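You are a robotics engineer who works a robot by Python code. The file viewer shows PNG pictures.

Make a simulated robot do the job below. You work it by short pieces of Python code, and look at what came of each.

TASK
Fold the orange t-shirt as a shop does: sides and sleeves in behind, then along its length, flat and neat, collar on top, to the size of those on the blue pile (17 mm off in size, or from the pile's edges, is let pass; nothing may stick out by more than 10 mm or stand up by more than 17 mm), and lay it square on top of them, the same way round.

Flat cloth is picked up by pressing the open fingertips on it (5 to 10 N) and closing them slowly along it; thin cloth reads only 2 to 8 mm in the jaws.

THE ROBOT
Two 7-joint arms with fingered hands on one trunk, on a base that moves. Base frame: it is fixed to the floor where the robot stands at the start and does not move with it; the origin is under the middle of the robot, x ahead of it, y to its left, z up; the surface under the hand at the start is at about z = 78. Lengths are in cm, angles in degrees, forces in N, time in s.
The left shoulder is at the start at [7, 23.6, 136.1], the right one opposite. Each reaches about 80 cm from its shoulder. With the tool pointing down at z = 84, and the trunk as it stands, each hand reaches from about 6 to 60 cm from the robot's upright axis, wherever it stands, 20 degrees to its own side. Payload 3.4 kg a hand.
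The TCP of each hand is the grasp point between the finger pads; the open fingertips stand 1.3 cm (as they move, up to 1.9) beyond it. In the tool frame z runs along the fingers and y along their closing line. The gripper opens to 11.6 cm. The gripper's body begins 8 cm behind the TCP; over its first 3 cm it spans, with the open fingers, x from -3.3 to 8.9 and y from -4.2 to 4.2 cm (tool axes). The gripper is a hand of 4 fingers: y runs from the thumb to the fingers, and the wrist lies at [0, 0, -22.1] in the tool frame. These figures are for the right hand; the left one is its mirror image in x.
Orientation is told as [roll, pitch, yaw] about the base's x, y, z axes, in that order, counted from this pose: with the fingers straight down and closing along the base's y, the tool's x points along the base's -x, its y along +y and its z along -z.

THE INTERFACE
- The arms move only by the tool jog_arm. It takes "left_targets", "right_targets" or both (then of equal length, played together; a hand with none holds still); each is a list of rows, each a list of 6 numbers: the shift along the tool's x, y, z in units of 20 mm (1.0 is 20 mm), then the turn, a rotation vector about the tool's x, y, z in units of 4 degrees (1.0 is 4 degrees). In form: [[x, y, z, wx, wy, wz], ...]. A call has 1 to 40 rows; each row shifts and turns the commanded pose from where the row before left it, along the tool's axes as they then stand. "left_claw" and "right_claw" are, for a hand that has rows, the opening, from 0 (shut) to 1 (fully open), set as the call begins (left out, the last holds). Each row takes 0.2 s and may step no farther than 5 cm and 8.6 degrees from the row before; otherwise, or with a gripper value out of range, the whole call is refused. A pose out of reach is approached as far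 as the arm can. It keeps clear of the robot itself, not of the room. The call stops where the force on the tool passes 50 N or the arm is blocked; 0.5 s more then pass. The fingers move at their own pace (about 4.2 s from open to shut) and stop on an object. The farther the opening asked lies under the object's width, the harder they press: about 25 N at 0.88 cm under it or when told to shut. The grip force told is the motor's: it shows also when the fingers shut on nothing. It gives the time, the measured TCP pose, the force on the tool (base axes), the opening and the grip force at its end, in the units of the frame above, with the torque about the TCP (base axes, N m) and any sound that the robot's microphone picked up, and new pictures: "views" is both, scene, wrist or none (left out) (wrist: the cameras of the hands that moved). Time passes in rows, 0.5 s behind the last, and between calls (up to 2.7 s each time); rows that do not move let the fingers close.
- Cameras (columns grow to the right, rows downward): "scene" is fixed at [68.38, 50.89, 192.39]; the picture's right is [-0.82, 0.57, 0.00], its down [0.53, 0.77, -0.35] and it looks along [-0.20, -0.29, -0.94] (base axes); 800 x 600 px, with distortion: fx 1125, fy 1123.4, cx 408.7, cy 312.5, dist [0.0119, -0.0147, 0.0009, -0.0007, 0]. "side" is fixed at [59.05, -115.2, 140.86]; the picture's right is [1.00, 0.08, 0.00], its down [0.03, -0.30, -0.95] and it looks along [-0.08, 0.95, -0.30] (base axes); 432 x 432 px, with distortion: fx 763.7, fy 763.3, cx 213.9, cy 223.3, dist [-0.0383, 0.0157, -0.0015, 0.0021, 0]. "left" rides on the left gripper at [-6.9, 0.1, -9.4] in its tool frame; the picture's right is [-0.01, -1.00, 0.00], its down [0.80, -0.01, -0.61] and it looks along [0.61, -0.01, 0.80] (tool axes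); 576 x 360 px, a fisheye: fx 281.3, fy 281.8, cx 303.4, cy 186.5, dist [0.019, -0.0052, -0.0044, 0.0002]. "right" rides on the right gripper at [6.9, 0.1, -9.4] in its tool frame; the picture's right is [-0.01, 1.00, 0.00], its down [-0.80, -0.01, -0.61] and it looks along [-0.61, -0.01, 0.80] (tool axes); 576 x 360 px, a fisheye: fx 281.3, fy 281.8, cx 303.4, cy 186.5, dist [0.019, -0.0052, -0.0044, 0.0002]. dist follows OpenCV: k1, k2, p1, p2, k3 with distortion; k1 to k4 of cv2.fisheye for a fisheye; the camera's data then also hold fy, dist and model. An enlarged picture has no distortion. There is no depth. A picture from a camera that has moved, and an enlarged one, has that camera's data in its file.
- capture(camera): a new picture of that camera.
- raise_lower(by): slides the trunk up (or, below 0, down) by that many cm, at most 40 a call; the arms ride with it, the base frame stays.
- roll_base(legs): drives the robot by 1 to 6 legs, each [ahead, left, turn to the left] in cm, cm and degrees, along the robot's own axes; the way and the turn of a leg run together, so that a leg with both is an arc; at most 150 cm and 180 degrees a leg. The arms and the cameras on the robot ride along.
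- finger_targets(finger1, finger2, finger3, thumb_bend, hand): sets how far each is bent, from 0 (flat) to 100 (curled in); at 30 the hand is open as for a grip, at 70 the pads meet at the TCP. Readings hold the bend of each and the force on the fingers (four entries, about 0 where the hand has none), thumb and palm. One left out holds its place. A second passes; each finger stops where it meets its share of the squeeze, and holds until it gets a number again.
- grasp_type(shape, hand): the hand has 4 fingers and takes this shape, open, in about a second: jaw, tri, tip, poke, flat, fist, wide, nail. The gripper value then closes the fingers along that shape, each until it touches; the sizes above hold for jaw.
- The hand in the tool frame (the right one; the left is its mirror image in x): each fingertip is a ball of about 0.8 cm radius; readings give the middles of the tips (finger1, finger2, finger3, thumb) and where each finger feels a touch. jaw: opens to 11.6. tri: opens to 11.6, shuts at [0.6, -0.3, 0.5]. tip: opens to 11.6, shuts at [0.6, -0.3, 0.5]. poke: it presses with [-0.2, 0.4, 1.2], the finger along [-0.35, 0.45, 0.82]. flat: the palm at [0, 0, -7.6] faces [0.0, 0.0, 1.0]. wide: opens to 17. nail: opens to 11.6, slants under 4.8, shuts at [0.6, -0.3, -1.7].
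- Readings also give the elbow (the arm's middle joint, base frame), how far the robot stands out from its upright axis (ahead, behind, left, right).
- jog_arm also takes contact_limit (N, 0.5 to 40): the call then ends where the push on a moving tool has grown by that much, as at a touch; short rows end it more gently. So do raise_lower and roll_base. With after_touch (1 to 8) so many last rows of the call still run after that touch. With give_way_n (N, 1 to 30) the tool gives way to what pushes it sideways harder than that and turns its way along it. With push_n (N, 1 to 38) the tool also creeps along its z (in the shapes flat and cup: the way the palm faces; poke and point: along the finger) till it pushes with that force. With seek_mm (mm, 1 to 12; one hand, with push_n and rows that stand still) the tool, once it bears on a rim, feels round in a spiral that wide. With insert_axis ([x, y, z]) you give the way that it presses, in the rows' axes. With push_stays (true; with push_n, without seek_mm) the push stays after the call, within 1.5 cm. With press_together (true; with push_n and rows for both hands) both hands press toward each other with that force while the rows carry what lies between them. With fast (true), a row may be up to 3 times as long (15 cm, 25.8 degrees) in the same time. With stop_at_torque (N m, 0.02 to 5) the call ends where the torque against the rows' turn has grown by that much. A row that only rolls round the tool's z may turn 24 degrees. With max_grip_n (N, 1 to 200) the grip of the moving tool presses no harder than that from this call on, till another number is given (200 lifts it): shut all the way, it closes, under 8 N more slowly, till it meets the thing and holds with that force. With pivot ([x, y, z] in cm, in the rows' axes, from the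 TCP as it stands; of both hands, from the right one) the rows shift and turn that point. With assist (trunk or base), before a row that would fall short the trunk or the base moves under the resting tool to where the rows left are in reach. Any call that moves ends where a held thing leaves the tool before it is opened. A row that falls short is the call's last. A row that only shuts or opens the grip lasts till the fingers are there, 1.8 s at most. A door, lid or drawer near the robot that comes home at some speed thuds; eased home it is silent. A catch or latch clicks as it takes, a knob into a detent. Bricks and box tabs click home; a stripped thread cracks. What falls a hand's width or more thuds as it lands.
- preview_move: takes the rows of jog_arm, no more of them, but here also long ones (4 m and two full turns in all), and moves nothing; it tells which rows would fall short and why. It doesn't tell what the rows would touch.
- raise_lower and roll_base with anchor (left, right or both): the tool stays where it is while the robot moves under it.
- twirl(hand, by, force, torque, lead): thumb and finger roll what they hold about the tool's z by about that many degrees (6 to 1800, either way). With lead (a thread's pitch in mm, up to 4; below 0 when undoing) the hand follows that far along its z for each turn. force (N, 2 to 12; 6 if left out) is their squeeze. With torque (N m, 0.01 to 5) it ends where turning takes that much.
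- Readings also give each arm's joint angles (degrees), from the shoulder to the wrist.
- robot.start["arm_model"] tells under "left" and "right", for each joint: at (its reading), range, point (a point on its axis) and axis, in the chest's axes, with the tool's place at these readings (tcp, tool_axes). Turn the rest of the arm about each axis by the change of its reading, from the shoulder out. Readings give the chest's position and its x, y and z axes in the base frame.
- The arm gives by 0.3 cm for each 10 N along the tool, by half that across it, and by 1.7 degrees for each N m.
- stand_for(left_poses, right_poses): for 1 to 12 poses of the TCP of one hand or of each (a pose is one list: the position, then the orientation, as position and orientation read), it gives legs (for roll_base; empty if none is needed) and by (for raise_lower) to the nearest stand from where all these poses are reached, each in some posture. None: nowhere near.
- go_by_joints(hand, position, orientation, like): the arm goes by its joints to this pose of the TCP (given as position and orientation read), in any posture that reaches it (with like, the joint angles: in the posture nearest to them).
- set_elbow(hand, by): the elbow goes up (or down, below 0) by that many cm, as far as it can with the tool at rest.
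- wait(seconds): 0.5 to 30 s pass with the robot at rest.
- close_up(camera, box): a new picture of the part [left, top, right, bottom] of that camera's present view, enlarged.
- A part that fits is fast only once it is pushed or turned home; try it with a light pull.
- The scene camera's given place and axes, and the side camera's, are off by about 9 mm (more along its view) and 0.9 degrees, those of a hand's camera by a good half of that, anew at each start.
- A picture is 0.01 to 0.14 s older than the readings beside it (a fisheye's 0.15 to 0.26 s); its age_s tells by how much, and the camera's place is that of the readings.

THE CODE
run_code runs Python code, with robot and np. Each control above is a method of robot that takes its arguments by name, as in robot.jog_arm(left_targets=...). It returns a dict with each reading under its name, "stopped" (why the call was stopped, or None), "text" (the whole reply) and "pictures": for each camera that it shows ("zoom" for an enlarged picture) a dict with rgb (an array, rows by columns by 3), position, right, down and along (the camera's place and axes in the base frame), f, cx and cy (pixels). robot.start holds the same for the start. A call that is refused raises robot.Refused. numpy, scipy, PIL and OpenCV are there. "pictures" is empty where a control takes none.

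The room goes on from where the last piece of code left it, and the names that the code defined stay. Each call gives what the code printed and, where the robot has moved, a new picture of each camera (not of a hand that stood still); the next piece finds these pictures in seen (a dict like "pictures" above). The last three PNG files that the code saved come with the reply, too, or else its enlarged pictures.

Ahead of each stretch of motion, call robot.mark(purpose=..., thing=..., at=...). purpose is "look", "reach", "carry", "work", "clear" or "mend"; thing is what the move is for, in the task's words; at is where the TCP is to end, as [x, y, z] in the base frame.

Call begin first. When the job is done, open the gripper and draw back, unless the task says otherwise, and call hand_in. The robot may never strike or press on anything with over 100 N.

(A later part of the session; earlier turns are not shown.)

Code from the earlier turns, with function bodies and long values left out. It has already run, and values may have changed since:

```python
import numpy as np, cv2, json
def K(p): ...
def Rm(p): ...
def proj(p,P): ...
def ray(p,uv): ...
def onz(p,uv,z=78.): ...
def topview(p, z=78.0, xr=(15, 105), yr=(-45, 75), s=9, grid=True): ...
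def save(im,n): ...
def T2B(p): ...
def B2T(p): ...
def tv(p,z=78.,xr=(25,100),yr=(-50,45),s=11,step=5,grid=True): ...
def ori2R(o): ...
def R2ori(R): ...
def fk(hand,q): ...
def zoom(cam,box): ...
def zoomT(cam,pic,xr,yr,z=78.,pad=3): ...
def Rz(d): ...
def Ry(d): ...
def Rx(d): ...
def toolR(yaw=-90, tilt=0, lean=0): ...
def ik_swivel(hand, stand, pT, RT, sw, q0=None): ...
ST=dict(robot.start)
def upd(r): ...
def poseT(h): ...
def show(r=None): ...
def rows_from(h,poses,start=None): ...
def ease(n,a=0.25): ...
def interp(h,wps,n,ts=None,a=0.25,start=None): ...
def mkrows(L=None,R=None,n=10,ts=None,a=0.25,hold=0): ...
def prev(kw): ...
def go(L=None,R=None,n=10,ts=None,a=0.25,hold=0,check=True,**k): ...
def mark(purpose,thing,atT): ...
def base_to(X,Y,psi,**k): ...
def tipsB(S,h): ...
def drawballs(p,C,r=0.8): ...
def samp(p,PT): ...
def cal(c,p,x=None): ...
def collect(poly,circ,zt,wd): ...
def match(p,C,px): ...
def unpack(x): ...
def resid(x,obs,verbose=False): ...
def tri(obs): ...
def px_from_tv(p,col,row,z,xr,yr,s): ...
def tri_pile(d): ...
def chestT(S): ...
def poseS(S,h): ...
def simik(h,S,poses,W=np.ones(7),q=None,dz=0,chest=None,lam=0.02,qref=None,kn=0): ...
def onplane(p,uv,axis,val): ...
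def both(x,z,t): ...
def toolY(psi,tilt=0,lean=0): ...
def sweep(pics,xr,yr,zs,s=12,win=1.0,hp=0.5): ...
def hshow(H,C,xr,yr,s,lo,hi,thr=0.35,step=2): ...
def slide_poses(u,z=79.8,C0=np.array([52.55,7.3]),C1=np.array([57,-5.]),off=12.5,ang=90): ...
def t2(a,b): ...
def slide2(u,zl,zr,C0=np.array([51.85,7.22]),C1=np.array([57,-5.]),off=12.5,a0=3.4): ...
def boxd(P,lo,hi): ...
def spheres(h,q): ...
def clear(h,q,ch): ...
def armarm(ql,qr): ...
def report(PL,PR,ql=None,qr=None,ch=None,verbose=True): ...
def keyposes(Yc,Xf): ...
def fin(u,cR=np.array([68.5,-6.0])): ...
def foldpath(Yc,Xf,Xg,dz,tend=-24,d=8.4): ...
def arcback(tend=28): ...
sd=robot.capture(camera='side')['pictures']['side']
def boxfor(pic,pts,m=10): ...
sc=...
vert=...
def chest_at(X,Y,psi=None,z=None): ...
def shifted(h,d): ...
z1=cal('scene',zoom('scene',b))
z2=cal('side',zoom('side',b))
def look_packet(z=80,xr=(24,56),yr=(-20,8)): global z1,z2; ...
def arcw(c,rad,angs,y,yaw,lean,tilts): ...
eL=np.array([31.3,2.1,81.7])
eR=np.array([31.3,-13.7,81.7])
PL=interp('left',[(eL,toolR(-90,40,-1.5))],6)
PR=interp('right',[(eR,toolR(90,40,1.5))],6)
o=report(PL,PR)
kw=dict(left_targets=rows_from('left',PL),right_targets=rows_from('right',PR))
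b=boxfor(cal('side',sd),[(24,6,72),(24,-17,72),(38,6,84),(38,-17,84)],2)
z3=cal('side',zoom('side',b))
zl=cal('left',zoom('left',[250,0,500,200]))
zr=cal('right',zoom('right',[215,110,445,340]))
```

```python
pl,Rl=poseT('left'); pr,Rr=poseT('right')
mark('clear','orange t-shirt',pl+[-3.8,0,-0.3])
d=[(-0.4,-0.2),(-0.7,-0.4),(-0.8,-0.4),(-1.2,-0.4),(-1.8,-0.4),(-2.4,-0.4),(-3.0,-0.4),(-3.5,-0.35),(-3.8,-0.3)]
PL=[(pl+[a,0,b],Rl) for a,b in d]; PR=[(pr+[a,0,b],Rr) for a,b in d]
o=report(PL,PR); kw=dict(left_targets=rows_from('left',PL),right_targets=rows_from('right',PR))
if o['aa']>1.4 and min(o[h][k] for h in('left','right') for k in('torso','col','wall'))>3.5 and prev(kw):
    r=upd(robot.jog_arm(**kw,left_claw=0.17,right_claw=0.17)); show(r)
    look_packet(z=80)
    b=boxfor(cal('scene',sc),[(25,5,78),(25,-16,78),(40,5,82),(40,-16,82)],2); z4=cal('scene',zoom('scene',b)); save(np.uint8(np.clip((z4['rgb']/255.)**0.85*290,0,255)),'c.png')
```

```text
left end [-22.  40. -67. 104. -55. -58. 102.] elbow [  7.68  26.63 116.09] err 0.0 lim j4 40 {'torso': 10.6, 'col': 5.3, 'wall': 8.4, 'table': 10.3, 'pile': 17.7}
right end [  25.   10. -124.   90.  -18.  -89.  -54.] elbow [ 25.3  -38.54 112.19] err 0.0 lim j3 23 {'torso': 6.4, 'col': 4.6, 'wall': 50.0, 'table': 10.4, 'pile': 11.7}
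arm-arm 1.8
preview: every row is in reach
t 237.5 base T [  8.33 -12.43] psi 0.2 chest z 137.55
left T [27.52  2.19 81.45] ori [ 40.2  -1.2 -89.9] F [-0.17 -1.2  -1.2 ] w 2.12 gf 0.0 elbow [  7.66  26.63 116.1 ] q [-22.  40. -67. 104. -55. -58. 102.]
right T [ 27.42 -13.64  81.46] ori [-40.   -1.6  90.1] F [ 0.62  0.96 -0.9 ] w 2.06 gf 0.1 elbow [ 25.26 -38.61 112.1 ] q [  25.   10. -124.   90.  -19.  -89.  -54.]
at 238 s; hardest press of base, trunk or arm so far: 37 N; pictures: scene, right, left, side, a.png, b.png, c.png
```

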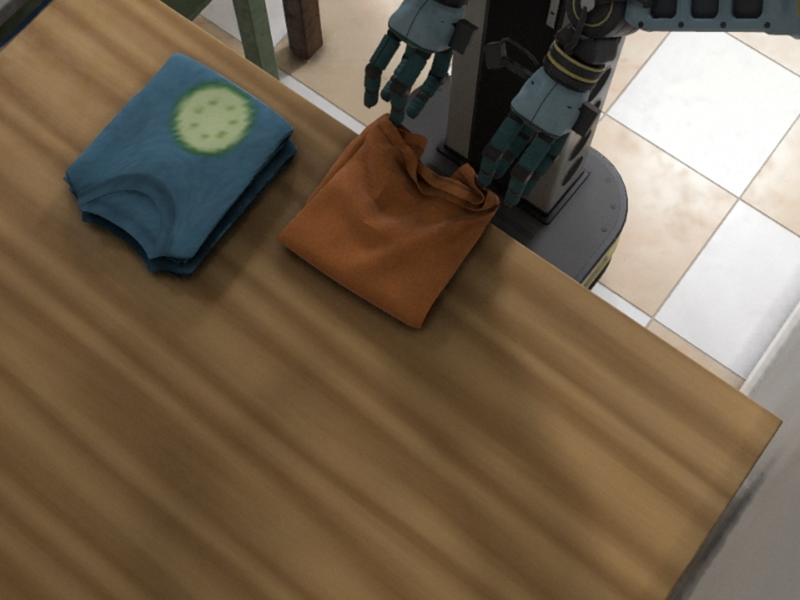

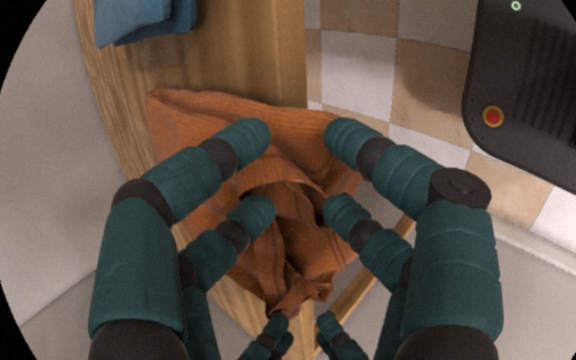

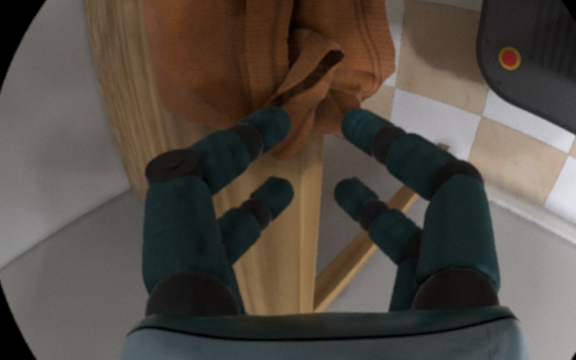

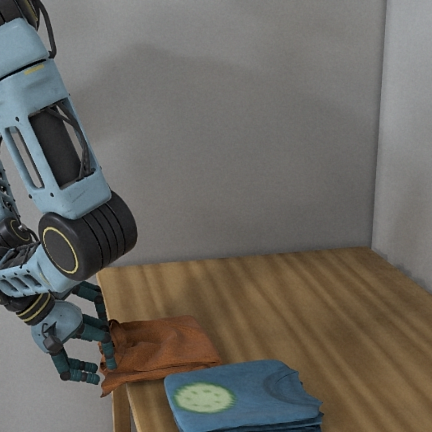

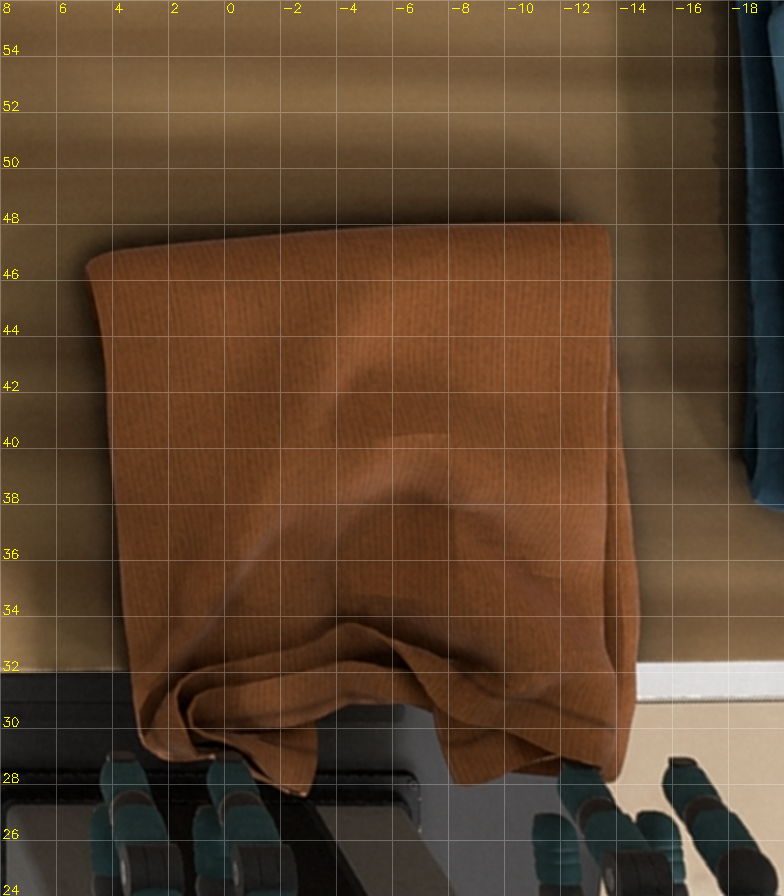

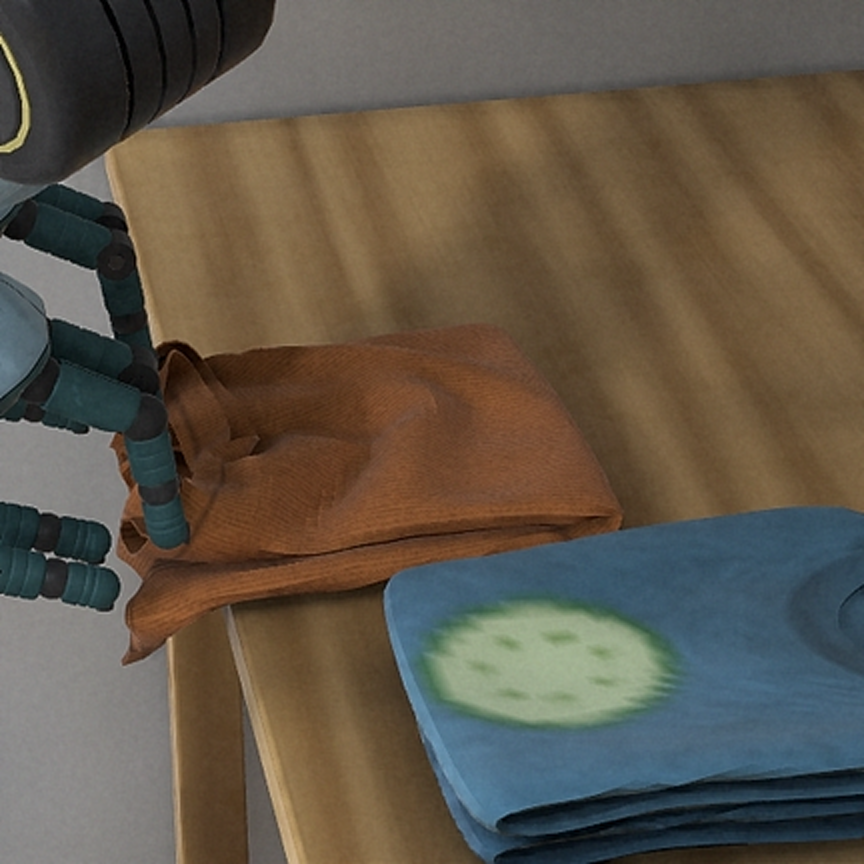

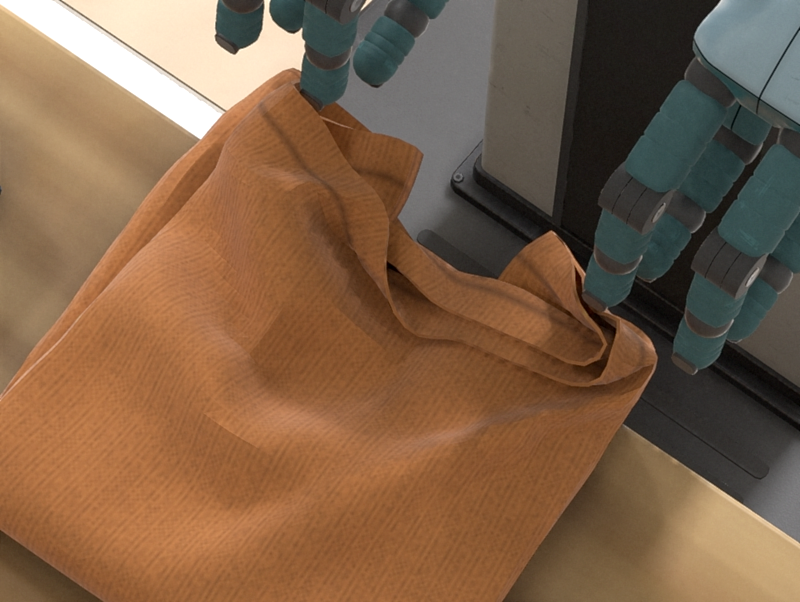

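```python
zl=cal('left',zoom('left',[140,0,400,180])); zr=cal('right',zoom('right',[200,140,370,340]))
save(np.uint8(np.clip((np.hstack([zl['rgb'],zr['rgb']])/255.)**0.8*300,0,255)),'a.png')
b=boxfor(cal('side',sd),[(26,5,75),(26,-15,75),(42,5,84),(42,-15,84)],2); z3=cal('side',zoom('side',b))
save(cv2.resize(np.uint8(np.clip((z3['rgb']/255.)**0.85*290,0,255)),None,fx=2,fy=2,interpolation=cv2.INTER_CUBIC),'c.png')
xr=(28,50); yr=(-16,6)
H,C=sweep([z1,zl,z2],xr,yr,np.arange(78.5,84,0.1),s=14,win=1.6)
save(hshow(H,C,xr,yr,14,78,83,thr=0.2),'b.png')
```

```text
at 238 s; hardest press of base, trunk or arm so far: 37 N; pictures: a.png, c.png, b.png
```

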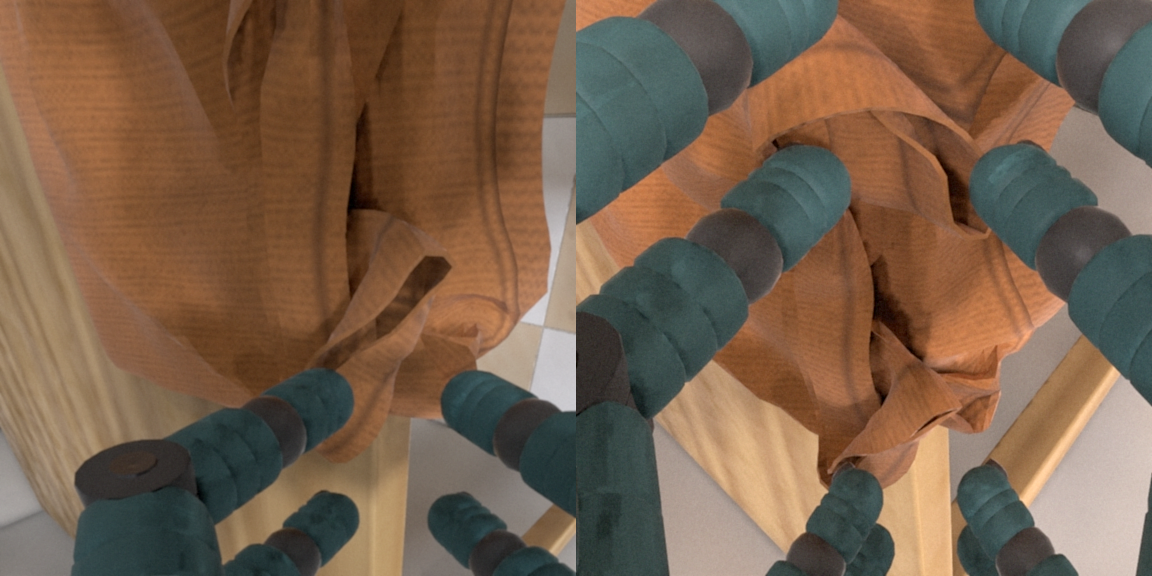

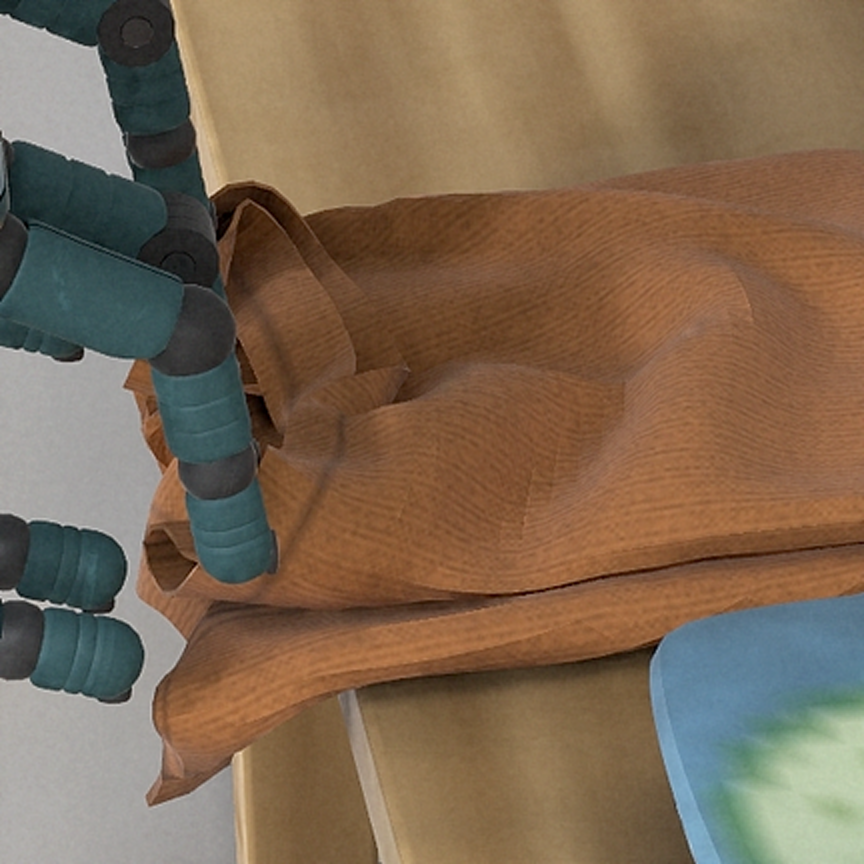

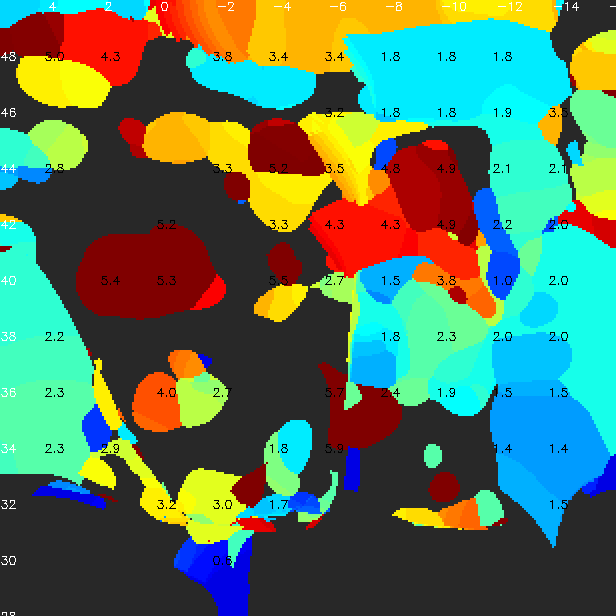

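```python
print('folded-back pt',tri([(z4,(408,333)),(z3,(410/2,370/2))]))
print('outer loop top',tri([(z4,(595,384)),(z3,(245/2,182/2))]),'inner',tri([(z4,(606,352)),(z3,(247/2,200/2))]))
print('inner edge mid',tri([(z4,(440,305)),(z3,(355/2,360/2))]))
print('L flap corner',tri([(z4,(552,232)),(zl,(451,267)),(zr,(389,407))]))
print('R flap corner',tri([(z4,(423,153)),(zr,(414,232))]))
print('R hem corner',tri([(z4,(296,84)),(z3,(215/2,592/2))]))
print('R body hem arch',tri([(z4,(388,262)),(zr,(285,110))]))
print('L crest',tri([(z4,(655,365)),(zl,(345,462))]))
for x,y in[(35,-3),(36,-1),(38,-5),(40,-6),(42,-6),(36,-9),(36,1),(40,0),(44,-2)]:
    zs_=np.arange(79,83.5,0.05); H,C=sweep([z1,z2],(x-1.5,x+1.5),(y-1.5,y+1.5),zs_,s=20,win=1.6,hp=0.3); print((x,y),'z %.2f c %.2f'%(H[30,30],C[30,30]),end=' | ')
```

```text
folded-back pt (array([34.02, -4.37, 80.11]), [0.11, 0.11])
outer loop top (array([31.64,  2.28, 81.76]), [0.56, 0.56]) inner (array([31.09,  1.78, 81.78]), [0.03, 0.03])
inner edge mid (array([32.73, -4.1 , 80.4 ]), [0.22, 0.22])
L flap corner (array([27.5 , -2.73, 79.7 ]), [0.2, 0.21, 0.08])
R flap corner (array([27.46, -8.7 , 78.73]), [0.09, 0.09])
R hem corner (array([ 28.77, -13.44,  79.98]), [0.21, 0.21])
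R body hem arch (array([31.91, -8.18, 77.58]), [1.19, 1.19])
L crest (array([29.95,  3.12, 80.7 ]), [0.01, 0.01])
(35, -3) z 81.50 c 0.15 | (36, -1) z 83.30 c 0.16 | (38, -5) z 81.45 c 0.15 | (40, -6) z 82.30 c 0.28 | (42, -6) z 82.30 c 0.39 | (36, -9) z 81.35 c 0.14 | (36, 1) z 81.25 c 0.24 | (40, 0) z 82.45 c 0.16 | (44, -2) z 82.65 c 0.15 |
at 238 s; hardest press of base, trunk or arm so far: 37 N; pictures: none, as the robot has not moved
```

```python
print('bump',onplane(z3,(745/2,270/2),1,-5)[0],onplane(z3,(745/2,270/2),1,-3)[0],onplane(z3,(750/2,318/2),1,-6.5)[0])
def handsph(h,p,R,w):
    sg=-1 if h=='left' else 1; ty=w/2+0.8; ky=4.6+(ty-0.8)*0.36; kz=-3.6-(ty-0.8)*0.24; L=[]
    for x in(-1.9,1.9):
        for s in(-1,1):
            t=np.array([x,s*ty,0.5]); k=np.array([x,s*ky,kz]); b=np.array([x,s*3.2,-7.8])
            L+=[(t,.8),((t+k)/2,.9),(k,1.15),((k+b)/2,1.1),(b,1.3)]
    L+=[(np.array([0,0,-10.8]),4.0),(np.array([sg*7.3,0,-9.8]),1.9),(np.array([sg*5,0,-11.]),1.3),(np.array([-sg*3.6,0,-11.5]),1.8),(np.array([0,0,-16.]),4.0),(np.array([0,0,-22.1]),5.3)]
    return np.array([p+R@l[0] for l in L]),np.array([l[1] for l in L])
def hh(PL,PR,wl=2.1,wr=2.1):
    out=[]
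    for a,b in zip(PL,PR):
        A,ra=handsph('left',*a,wl); B,rb=handsph('right',*b,wr); out.append((np.linalg.norm(A[:,None]-B[None],axis=2)-ra[:,None]-rb[None]).min())
    return round(float(min(out)),1)
def hpile(h,P,w): return round(float(min((boxd(A,(36.5,-37.7,78),(59,-18.7,81.6))-ra).min() for A,ra in(handsph(h,*a,w) for a in P))),1)
RL1=Rz(-18)@toolR(-90,47); RR1=toolR(90,0,2)
qL=np.array([45.5,-3.6,80.7]); qR=np.array([45.3,-11.9,79.5])
PL=interp('left',[([29,2,86.5],toolR(-90,42)),([39,-1,88],Rz(-12)@toolR(-90,46)),(qL+[0,0,4.8],RL1)],11,ts=[1,2.3,3.5])
PR=interp('right',[([29,-14.2,86.5],toolR(90,33)),([39,-14.2,87],toolR(90,14,2)),(qR+[0,0,4.8],RR1)],11,ts=[1,2.3,3.5])
A=PL+[(qL,RL1),(qL+[1.3,0,0],RL1)]; B=PR+[(qR,RR1),(qR+[1.3,0,0],RR1)]
o=report(A,B); print('hands',hh(A,B),'pile',hpile('right',B,2.1))
RS=toolR(-90,0,0)
S=interp('left',[(qL+[0.5,0.3,4.3],RL1),([41,-1.5,85.5],Rz(-5)@toolR(-90,15)),([38.8,-1.8,81.2],RS),([28,-1.8,81.0],RS)],20,start=A[-1],ts=[1,3,4.2,7])
o=report(S,[B[-1]]*20,o['left']['q'],o['right']['q']); print('hands',hh(S,[B[-1]]*20))
```

```text
bump [41.68 -5.   82.04] [42.01 -3.   81.08] [41.52 -6.5  81.57]
left end [  2.  30. -64.  87. -38. -35.  79.] elbow [ 17.39  22.56 112.7 ] err 0.0 lim j4 27 {'torso': 9.3, 'col': 5.3, 'wall': 6.4, 'table': 6.0, 'pile': 9.9}
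right end [  44.    4.  -95.   58.   53.  -60. -115.] elbow [ 33.88 -35.25 117.68] err 0.0 lim j6 22 {'torso': 5.4, 'col': 4.8, 'wall': 48.4, 'table': 8.3, 'pile': 5.4}
arm-arm 1.9
hands 1.9 pile 3.9
left end [ -1.  34. -66. 107.  13. -76.  66.] elbow [ 15.9   24.23 113.43] err 0.0 lim j4 36 {'torso': 8.9, 'col': 15.5, 'wall': 9.5, 'table': 6.3, 'pile': 10.1}
right end [  44.    4.  -95.   58.   53.  -60. -115.] elbow [ 33.88 -35.25 117.68] err 0.0 lim j2 27 {'torso': 5.4, 'col': 16.9, 'wall': 48.4, 'table': 8.3, 'pile': 5.4}
arm-arm 2.5
hands 0.4
at 238 s; hardest press of base, trunk or arm so far: 37 N; pictures: none, as the robot has not moved
```

```python
PL=interp('left',[([28.6,2.1,86.3],toolR(-90,42)),([38.5,-1,87.5],Rz(-12)@toolR(-90,46)),(qL+[0,0,4.8],RL1),(qL+[0,0,2.4],RL1)],14,ts=[1,2.3,3.5,4.3])
PR=interp('right',[([28.6,-14.2,86.3],toolR(90,33)),([38.5,-14.2,86.5],toolR(90,14,2)),(qR+[0,0,4.8],RR1),(qR+[0,0,2.4],RR1)],14,ts=[1,2.3,3.5,4.3])
o=report(PL,PR); print(hh(PL,PR)); kw=dict(left_targets=rows_from('left',PL),right_targets=rows_from('right',PR))
def okay(o,aa=1.4): return o['aa']>aa and min(o[h][k] for h in('left','right') for k in('torso','col','wall'))>3.5
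if okay(o) and prev(kw):
    mark('work','orange t-shirt',qL+[1.3,0,0])
    r=upd(robot.jog_arm(**kw)); show(r)
    dz=[-0.5]*3+[-0.3]*3
    r=upd(robot.jog_arm(left_targets=vert('left',dz),right_targets=vert('right',dz),contact_limit=7)); show(r)
    look_packet(z=80)
```

```text
left end [  1.  34. -64.  95. -35. -40.  77.] elbow [ 16.7   24.16 113.44] err 0.0 lim j4 28 {'torso': 9.8, 'col': 5.3, 'wall': 6.5, 'table': 8.4, 'pile': 11.3}
right end [  46.    9.  -95.   68.   51.  -64. -110.] elbow [ 34.38 -37.36 118.18] err 0.0 lim j6 22 {'torso': 6.2, 'col': 4.7, 'wall': 48.4, 'table': 10.7, 'pile': 7.8}
arm-arm 1.9
1.9
preview: every row is in reach
t 241.0 base T [  8.33 -12.43] psi 0.2 chest z 137.58
left T [45.53 -3.74 83.07] ori [  47.    -0.2 -108.1] F [-0.81 -0.58 -0.6 ] w 2.12 gf 0.0 elbow [ 16.86  24.22 113.5 ] q [  1.  34. -65.  95. -36. -40.  78.]
right T [ 45.36 -12.    81.91] ori [-0.1 -2.1 89.6] F [-0.57  0.18  0.1 ] w 2.06 gf 0.0 elbow [ 34.67 -37.73 118.2 ] q [  46.   10.  -96.   70.   51.  -64. -108.]
STOPPED: stopped in row 6 (right hand): the force on the tool changed by as much as was asked; the commanded pose now lies on the row's line, as far along as the tool got
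t 243.0 base T [  8.33 -12.43] psi 0.2 chest z 137.58
left T [45.47 -3.73 81.08] ori [  46.9   -0.2 -108.2] F [-0.35 -0.1   1.6 ] w 1.86 gf 0.0 elbow [ 16.75  23.21 112.9 ] q [  1.  31. -64.  90. -39. -37.  80.]
right T [ 45.37 -11.98  80.05] ori [ 0.  -2.2 89.6] F [-0.03 -0.41  5.2 ] w 1.88 gf 0.0 elbow [ 34.15 -36.72 117.6 ] q [  44.    7.  -96.   65.   51.  -61. -110.]
at 243 s; hardest press of base, trunk or arm so far: 37 N; pictures: scene, right, left, side, a.png, b.png
```

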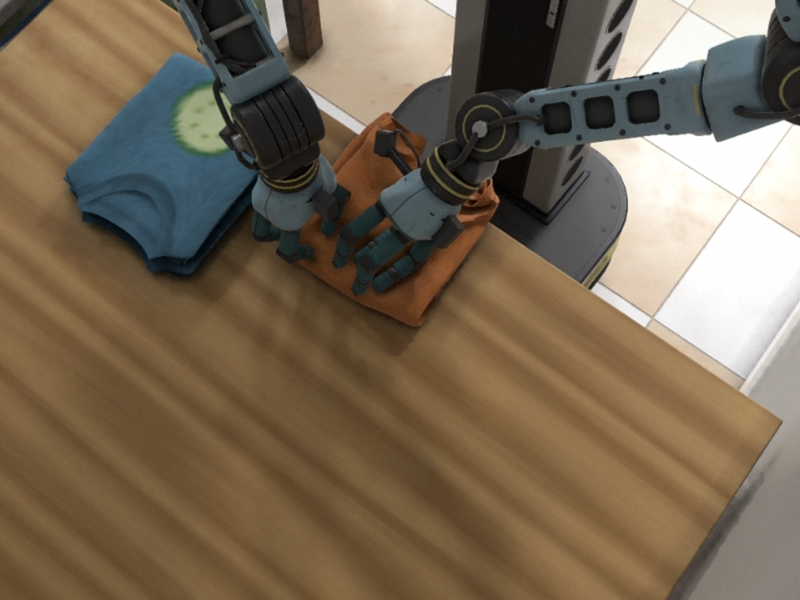

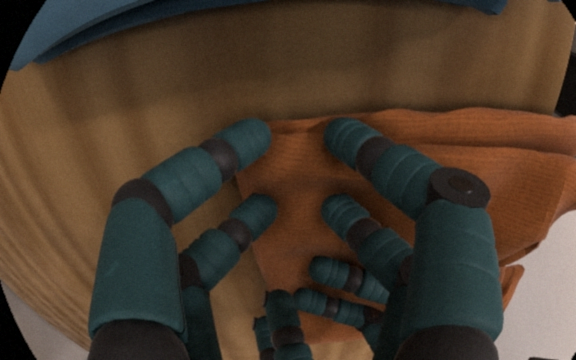

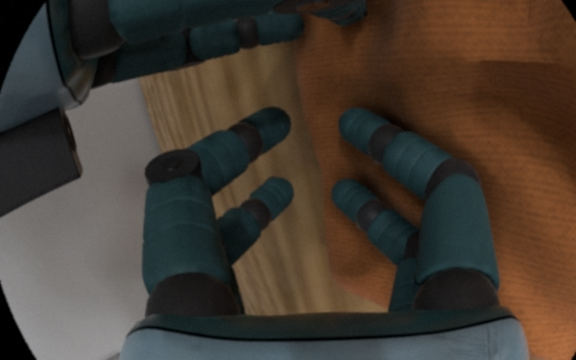

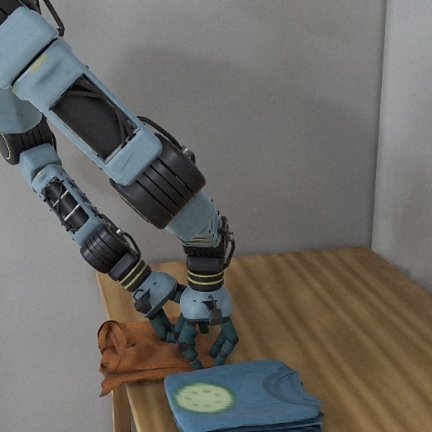

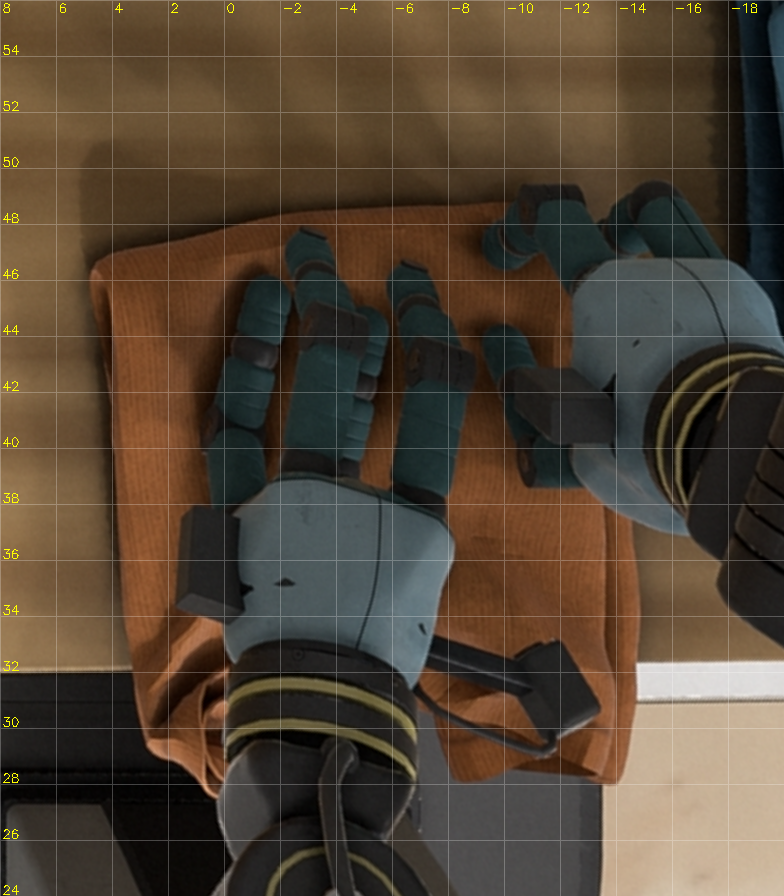

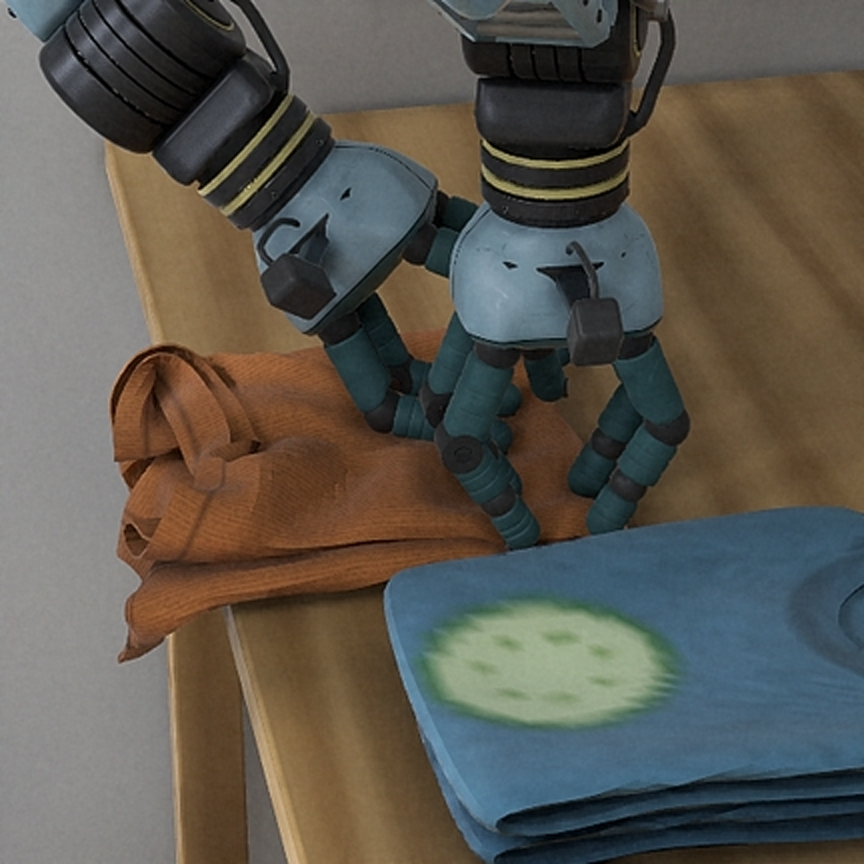

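```python
pl,Rl=poseT('left'); pr,Rr=poseT('right')
r=go(L=[(pl+[1.4,0,-0.1],Rl)],R=[(pr+[1.3,0,0],Rr)],n=4,check=False)
pl,Rl=poseT('left'); pr,Rr=poseT('right')
RS=toolR(-90,0,0)
S=interp('left',[(pl+[0,0,2.2],Rl),(pl+[-2.0,1.2,5.0],Rz(-14)@toolR(-90,40)),([40.2,-0.9,85.8],Rz(-5)@toolR(-90,16)),([38.6,-1.5,83.4],RS)],12,ts=[1,2,3.6,4.8])
o=report(S,[(pr,Rr)]*12); h_=hh(S,[(pr,Rr)]*12); print('hands',h_)
kw=dict(left_targets=rows_from('left',S))
if okay(o) and h_>0.9 and prev(kw):
    r=upd(robot.jog_arm(**kw)); show(r)
    look_packet(z=80)
    b=boxfor(cal('side',sd),[(26,5,75),(26,-15,75),(44,5,85),(44,-15,85)],2); z3=cal('side',zoom('side',b))
    save(cv2.resize(np.uint8(np.clip((z3['rgb']/255.)**0.85*290,0,255)),None,fx=2,fy=2,interpolation=cv2.INTER_CUBIC),'b.png')
```

```text
t 244.6 base T [  8.33 -12.43] psi 0.2 chest z 137.58
left T [46.81 -3.68 80.92] ori [  46.9   -0.2 -108.2] F [-1.89 -0.66  0.1 ] w 1.8 gf 2.9 elbow [ 17.58  22.84 112.8 ] q [  2.  30. -64.  88. -37. -36.  79.]
right T [ 46.57 -11.93  80.04] ori [ 0.1 -2.3 89.6] F [-1.89 -0.66  4.8 ] w 1.94 gf 0.1 elbow [ 34.27 -36.02 117.8 ] q [  44.    6.  -95.   61.   52.  -60. -113.]
left end [ 11.  29. -59.  99.  25. -80.  56.] elbow [ 21.29  22.37 113.32] err 0.0 lim j4 33 {'torso': 9.2, 'col': 15.6, 'wall': 9.0, 'table': 6.4, 'pile': 10.1}
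right end [  44.    5.  -95.   60.   53.  -60. -114.] elbow [ 34.12 -35.81 117.82] err 0.0 lim j2 28 {'torso': 5.6, 'col': 17.1, 'wall': 48.5, 'table': 8.8, 'pile': 5.9}
arm-arm 2.9
hands 0.6
at 245 s; hardest press of base, trunk or arm so far: 37 N; pictures: scene, right, left, side
```

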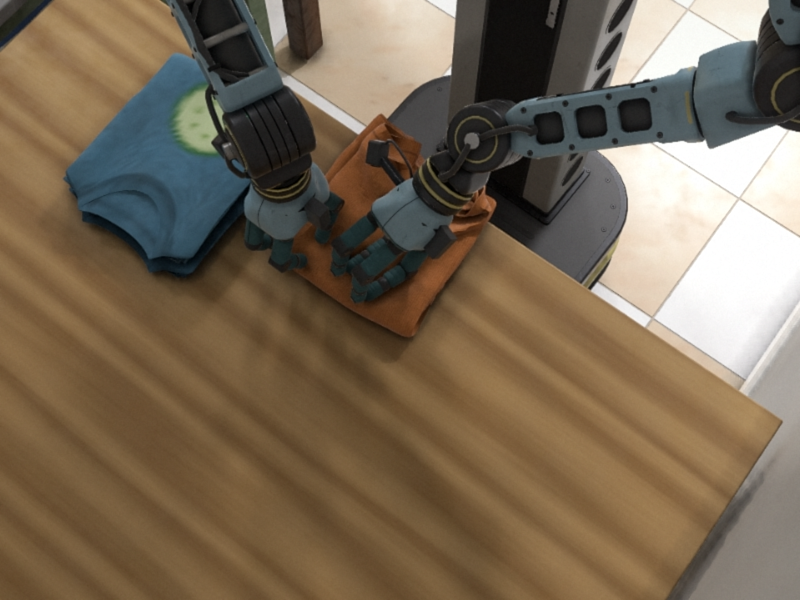

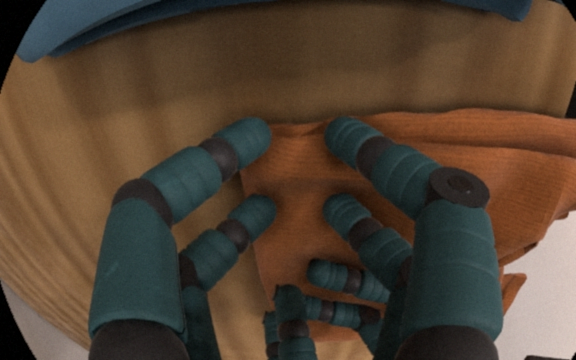

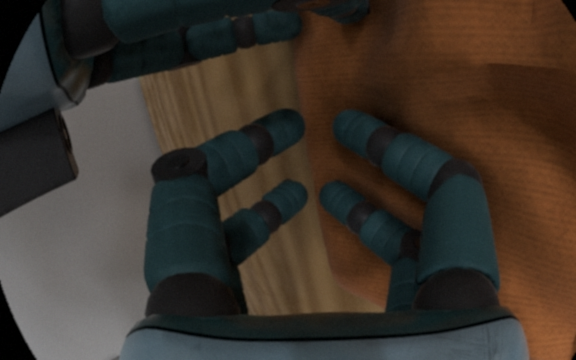

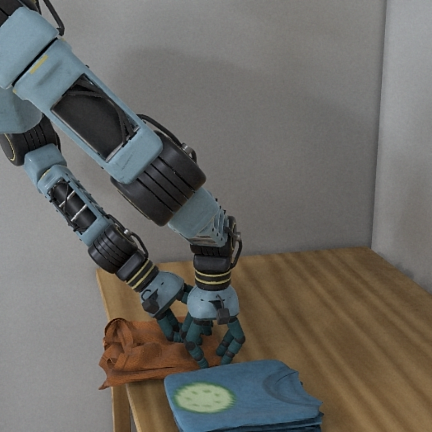

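```python
print(ST['left_fingertips'],ST['left_gripper_width'])
S=interp('left',[(pl+[-0.2,0.2,2.2],Rl),(pl+[-3.2,2.2,4.8],Rz(-14)@toolR(-90,40)),([39.4,-0.3,85.8],Rz(-5)@toolR(-90,16)),([38.4,-1.3,83.4],RS)],12,ts=[1,2.2,3.7,4.8])
print([hh([s],[(pr,Rr)]) for s in S])
o=report(S,[(pr,Rr)]*12); h_=hh(S,[(pr,Rr)]*12)
kw=dict(left_targets=rows_from('left',S))
def look_hem():
    global z3,z4
    look_packet(z=80)
    b=boxfor(cal('side',sd),[(26,5,75),(26,-15,75),(44,5,85),(44,-15,85)],2); z3=cal('side',zoom('side',b))
    save(cv2.resize(np.uint8(np.clip((z3['rgb']/255.)**0.85*290,0,255)),None,fx=2,fy=2,interpolation=cv2.INTER_CUBIC),'b.png')
    b=boxfor(cal('scene',sc),[(25,5,78),(25,-16,78),(42,5,82),(42,-16,82)],2); z4=cal('scene',zoom('scene',b)); save(np.uint8(np.clip((z4['rgb']/255.)**0.85*290,0,255)),'c.png')
if okay(o) and h_>0.9 and prev(kw):
    r=upd(robot.jog_arm(**kw)); show(r); look_hem()
```

```text
[[-1.83, 1.08, 0.18], [1.92, 0.86, 0.23], [1.86, -0.78, 0.22], [-1.78, -1.43, 0.23]] 1.8
[2.4, 1.9, 1.3, 1.0, 1.9, 2.9, 3.7, 4.3, 4.4, 4.4, 3.8, 3.4]
left end [ 11.  30. -59. 100.  25. -80.  57.] elbow [ 21.18  22.6  113.41] err 0.0 lim j4 32 {'torso': 9.3, 'col': 15.6, 'wall': 8.2, 'table': 6.4, 'pile': 10.1}
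right end [  44.    5.  -95.   60.   53.  -60. -114.] elbow [ 34.12 -35.81 117.82] err 0.0 lim j2 28 {'torso': 5.6, 'col': 17.1, 'wall': 48.5, 'table': 8.8, 'pile': 5.9}
arm-arm 3.2
preview: every row is in reach
Traceback (most recent call last):
  File "code111", line 13, in <module>
    r=upd(robot.jog_arm(**kw)); show(r); look_hem()
          ~~~~~~~~~~~~~^^^^^^
Refused: row 7 steps farther than a row can; nothing moved
at 245 s; hardest press of base, trunk or arm so far: 37 N; pictures: scene, side
```

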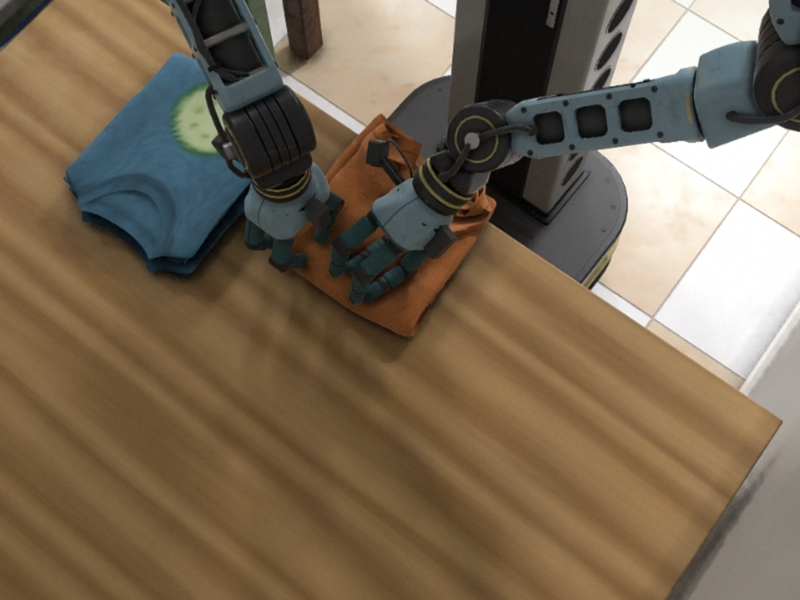

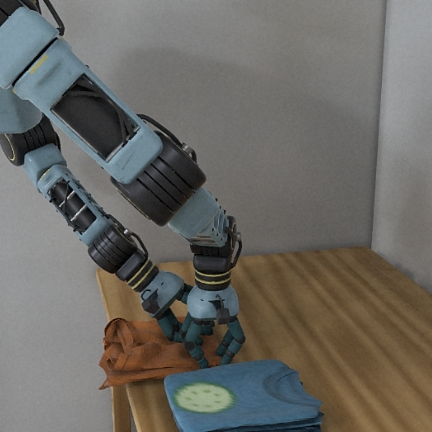

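```python
S=interp('left',[(pl+[-0.2,0.2,2.2],Rl),(pl+[-3.2,2.2,4.8],Rz(-14)@toolR(-90,40)),([39.4,-0.3,85.8],Rz(-5)@toolR(-90,16)),([38.4,-1.3,83.4],RS)],13,ts=[1,2.1,3.8,5.0])
kw=dict(left_targets=rows_from('left',S)); A=np.array(kw['left_targets']); print(np.linalg.norm(A[:,3:],axis=1).max()*4)
r=upd(robot.jog_arm(**kw)); show(r); print(ST['left_fingertips']); look_hem()
```

```text
7.7099274251918075
t 248.5 base T [  8.33 -12.43] psi 0.2 chest z 137.66
left T [38.5  -1.34 83.41] ori [  0.3   0.  -89.9] F [-0.22 -0.03 -0.6 ] w 2.03 gf 0.1 elbow [ 20.84  22.53 113.2 ] q [  9.  30. -58. 100.  23. -80.  56.]
right T [ 46.6  -11.95  80.03] ori [ 0.  -2.2 89.6] F [-1.36  0.01  4.  ] w 1.94 gf 0.1 elbow [ 34.27 -36.02 117.9 ] q [  44.    6.  -95.   61.   52.  -60. -113.]
[[-1.88, 1.85, 0.52], [1.87, 1.83, 0.54], [1.89, -1.62, 0.4], [-1.82, -1.76, 0.41]]
at 249 s; hardest press of base, trunk or arm so far: 37 N; pictures: scene, left, side, a.png, b.png, c.png
```

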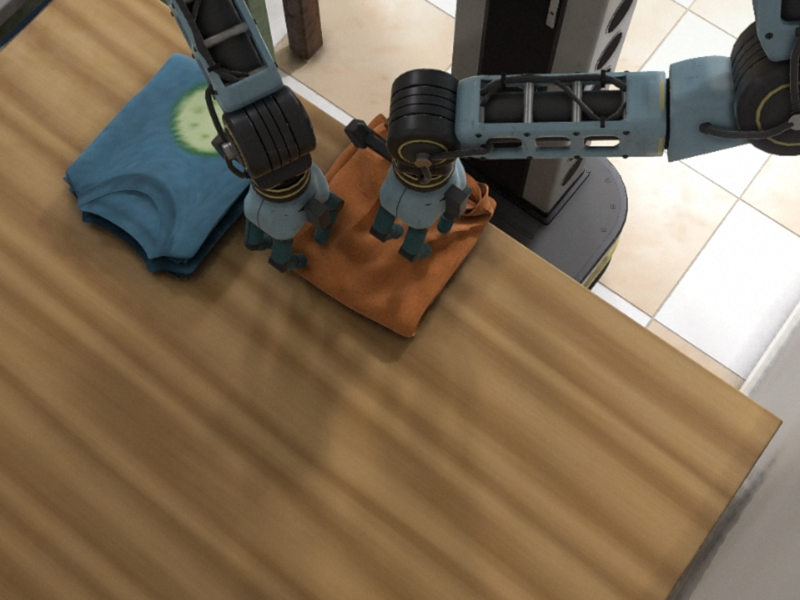

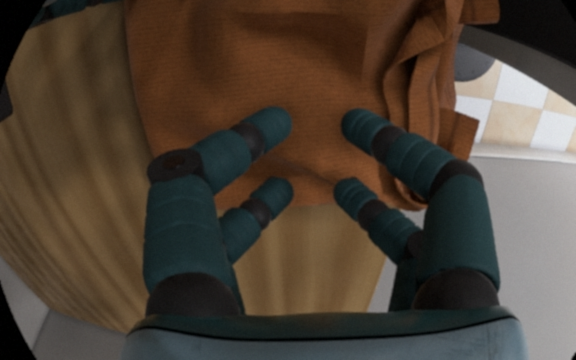

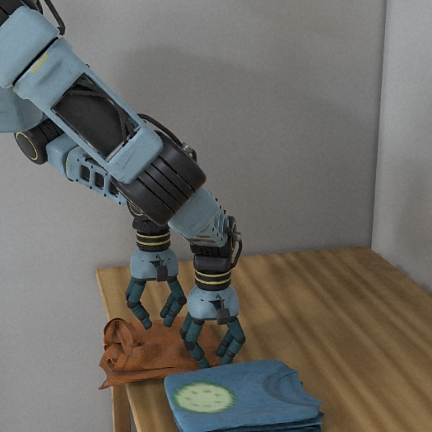

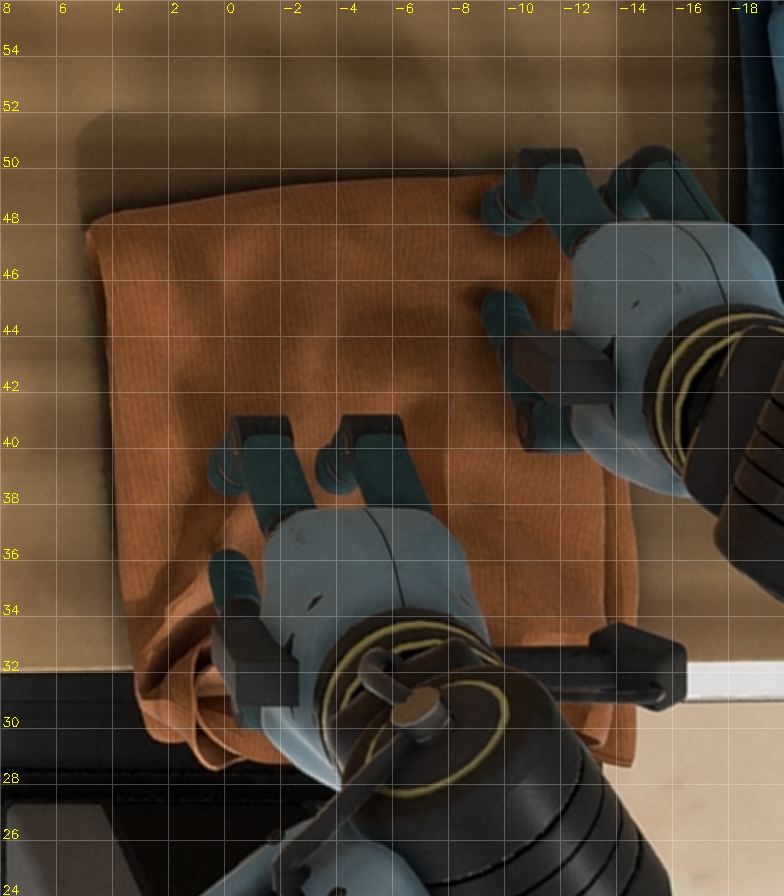

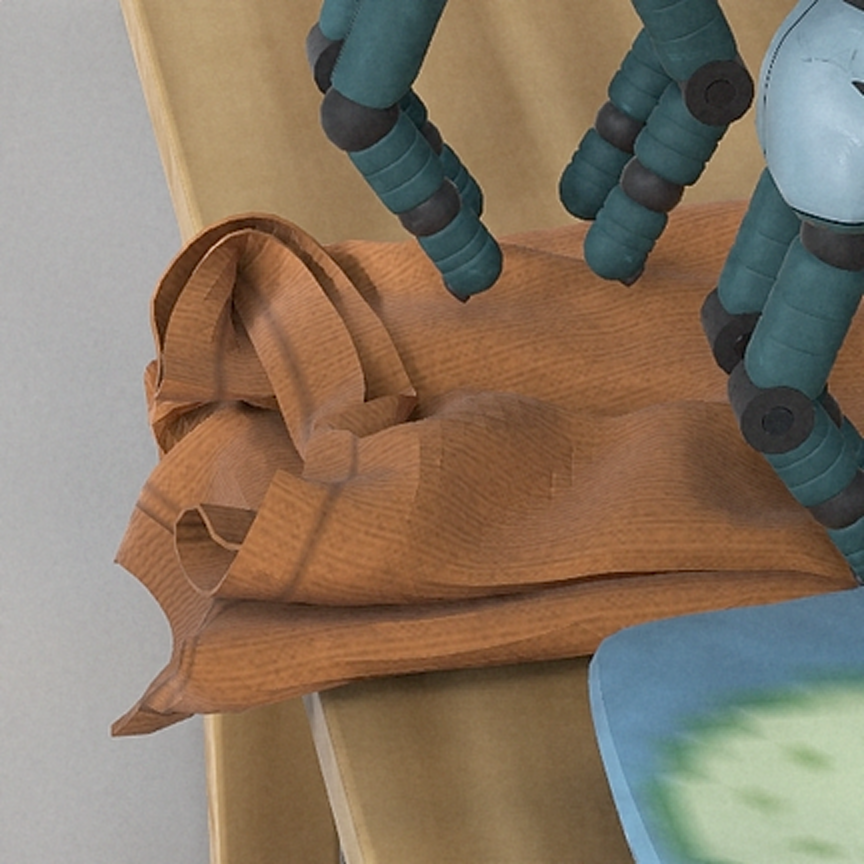

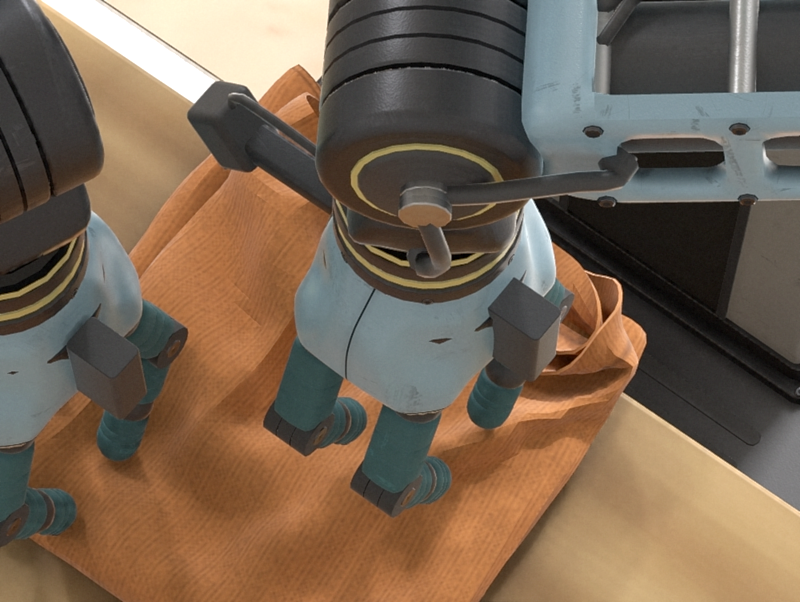

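```python
S=interp('left',[([38.6,-1.5,81.5],RS),([37.4,-1.6,80.95],RS),([33,-1.6,80.9],RS),([29.3,-1.6,80.75],RS),([26.2,-1.4,81.1],toolR(-90,6))],16,ts=[1.0,1.8,4,6,7.6],a=0.15)
o=report(S,[(pr,Rr)]*16); kw=dict(left_targets=rows_from('left',S))
if okay(o) and prev(kw):
    mark('work','orange t-shirt',[26.2,-1.4,81.1])
    r=upd(robot.jog_arm(**kw)); show(r); look_hem()
```

```text
left end [ -7.  36. -67. 110.   1. -72.  71.] elbow [ 13.53  25.1  114.08] err 0.0 lim j4 34 {'torso': 8.9, 'col': 14.4, 'wall': 9.9, 'table': 9.6, 'pile': 11.4}
right end [  44.    5.  -95.   60.   53.  -60. -114.] elbow [ 34.15 -35.79 117.87] err 0.0 lim j2 28 {'torso': 5.6, 'col': 17.1, 'wall': 48.5, 'table': 8.8, 'pile': 5.9}
arm-arm 2.6
preview: every row is in reach
t 252.3 base T [  8.33 -12.43] psi 0.2 chest z 137.65
left T [26.16 -1.37 81.12] ori [  5.8   0.1 -89.9] F [ 0.39 -0.44 -1.  ] w 2.03 gf 0.1 elbow [ 13.69  25.13 114.  ] q [ -7.  36. -67. 110.   1. -73.  72.]
right T [ 46.6  -11.95  80.04] ori [ 0.  -2.3 89.6] F [-1.2   0.17  4.1 ] w 1.88 gf 0.0 elbow [ 34.27 -36.02 117.8 ] q [  44.    6.  -95.   61.   52.  -60. -113.]
at 253 s; hardest press of base, trunk or arm so far: 37 N; pictures: scene, left, side, a.png, b.png, c.png
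```

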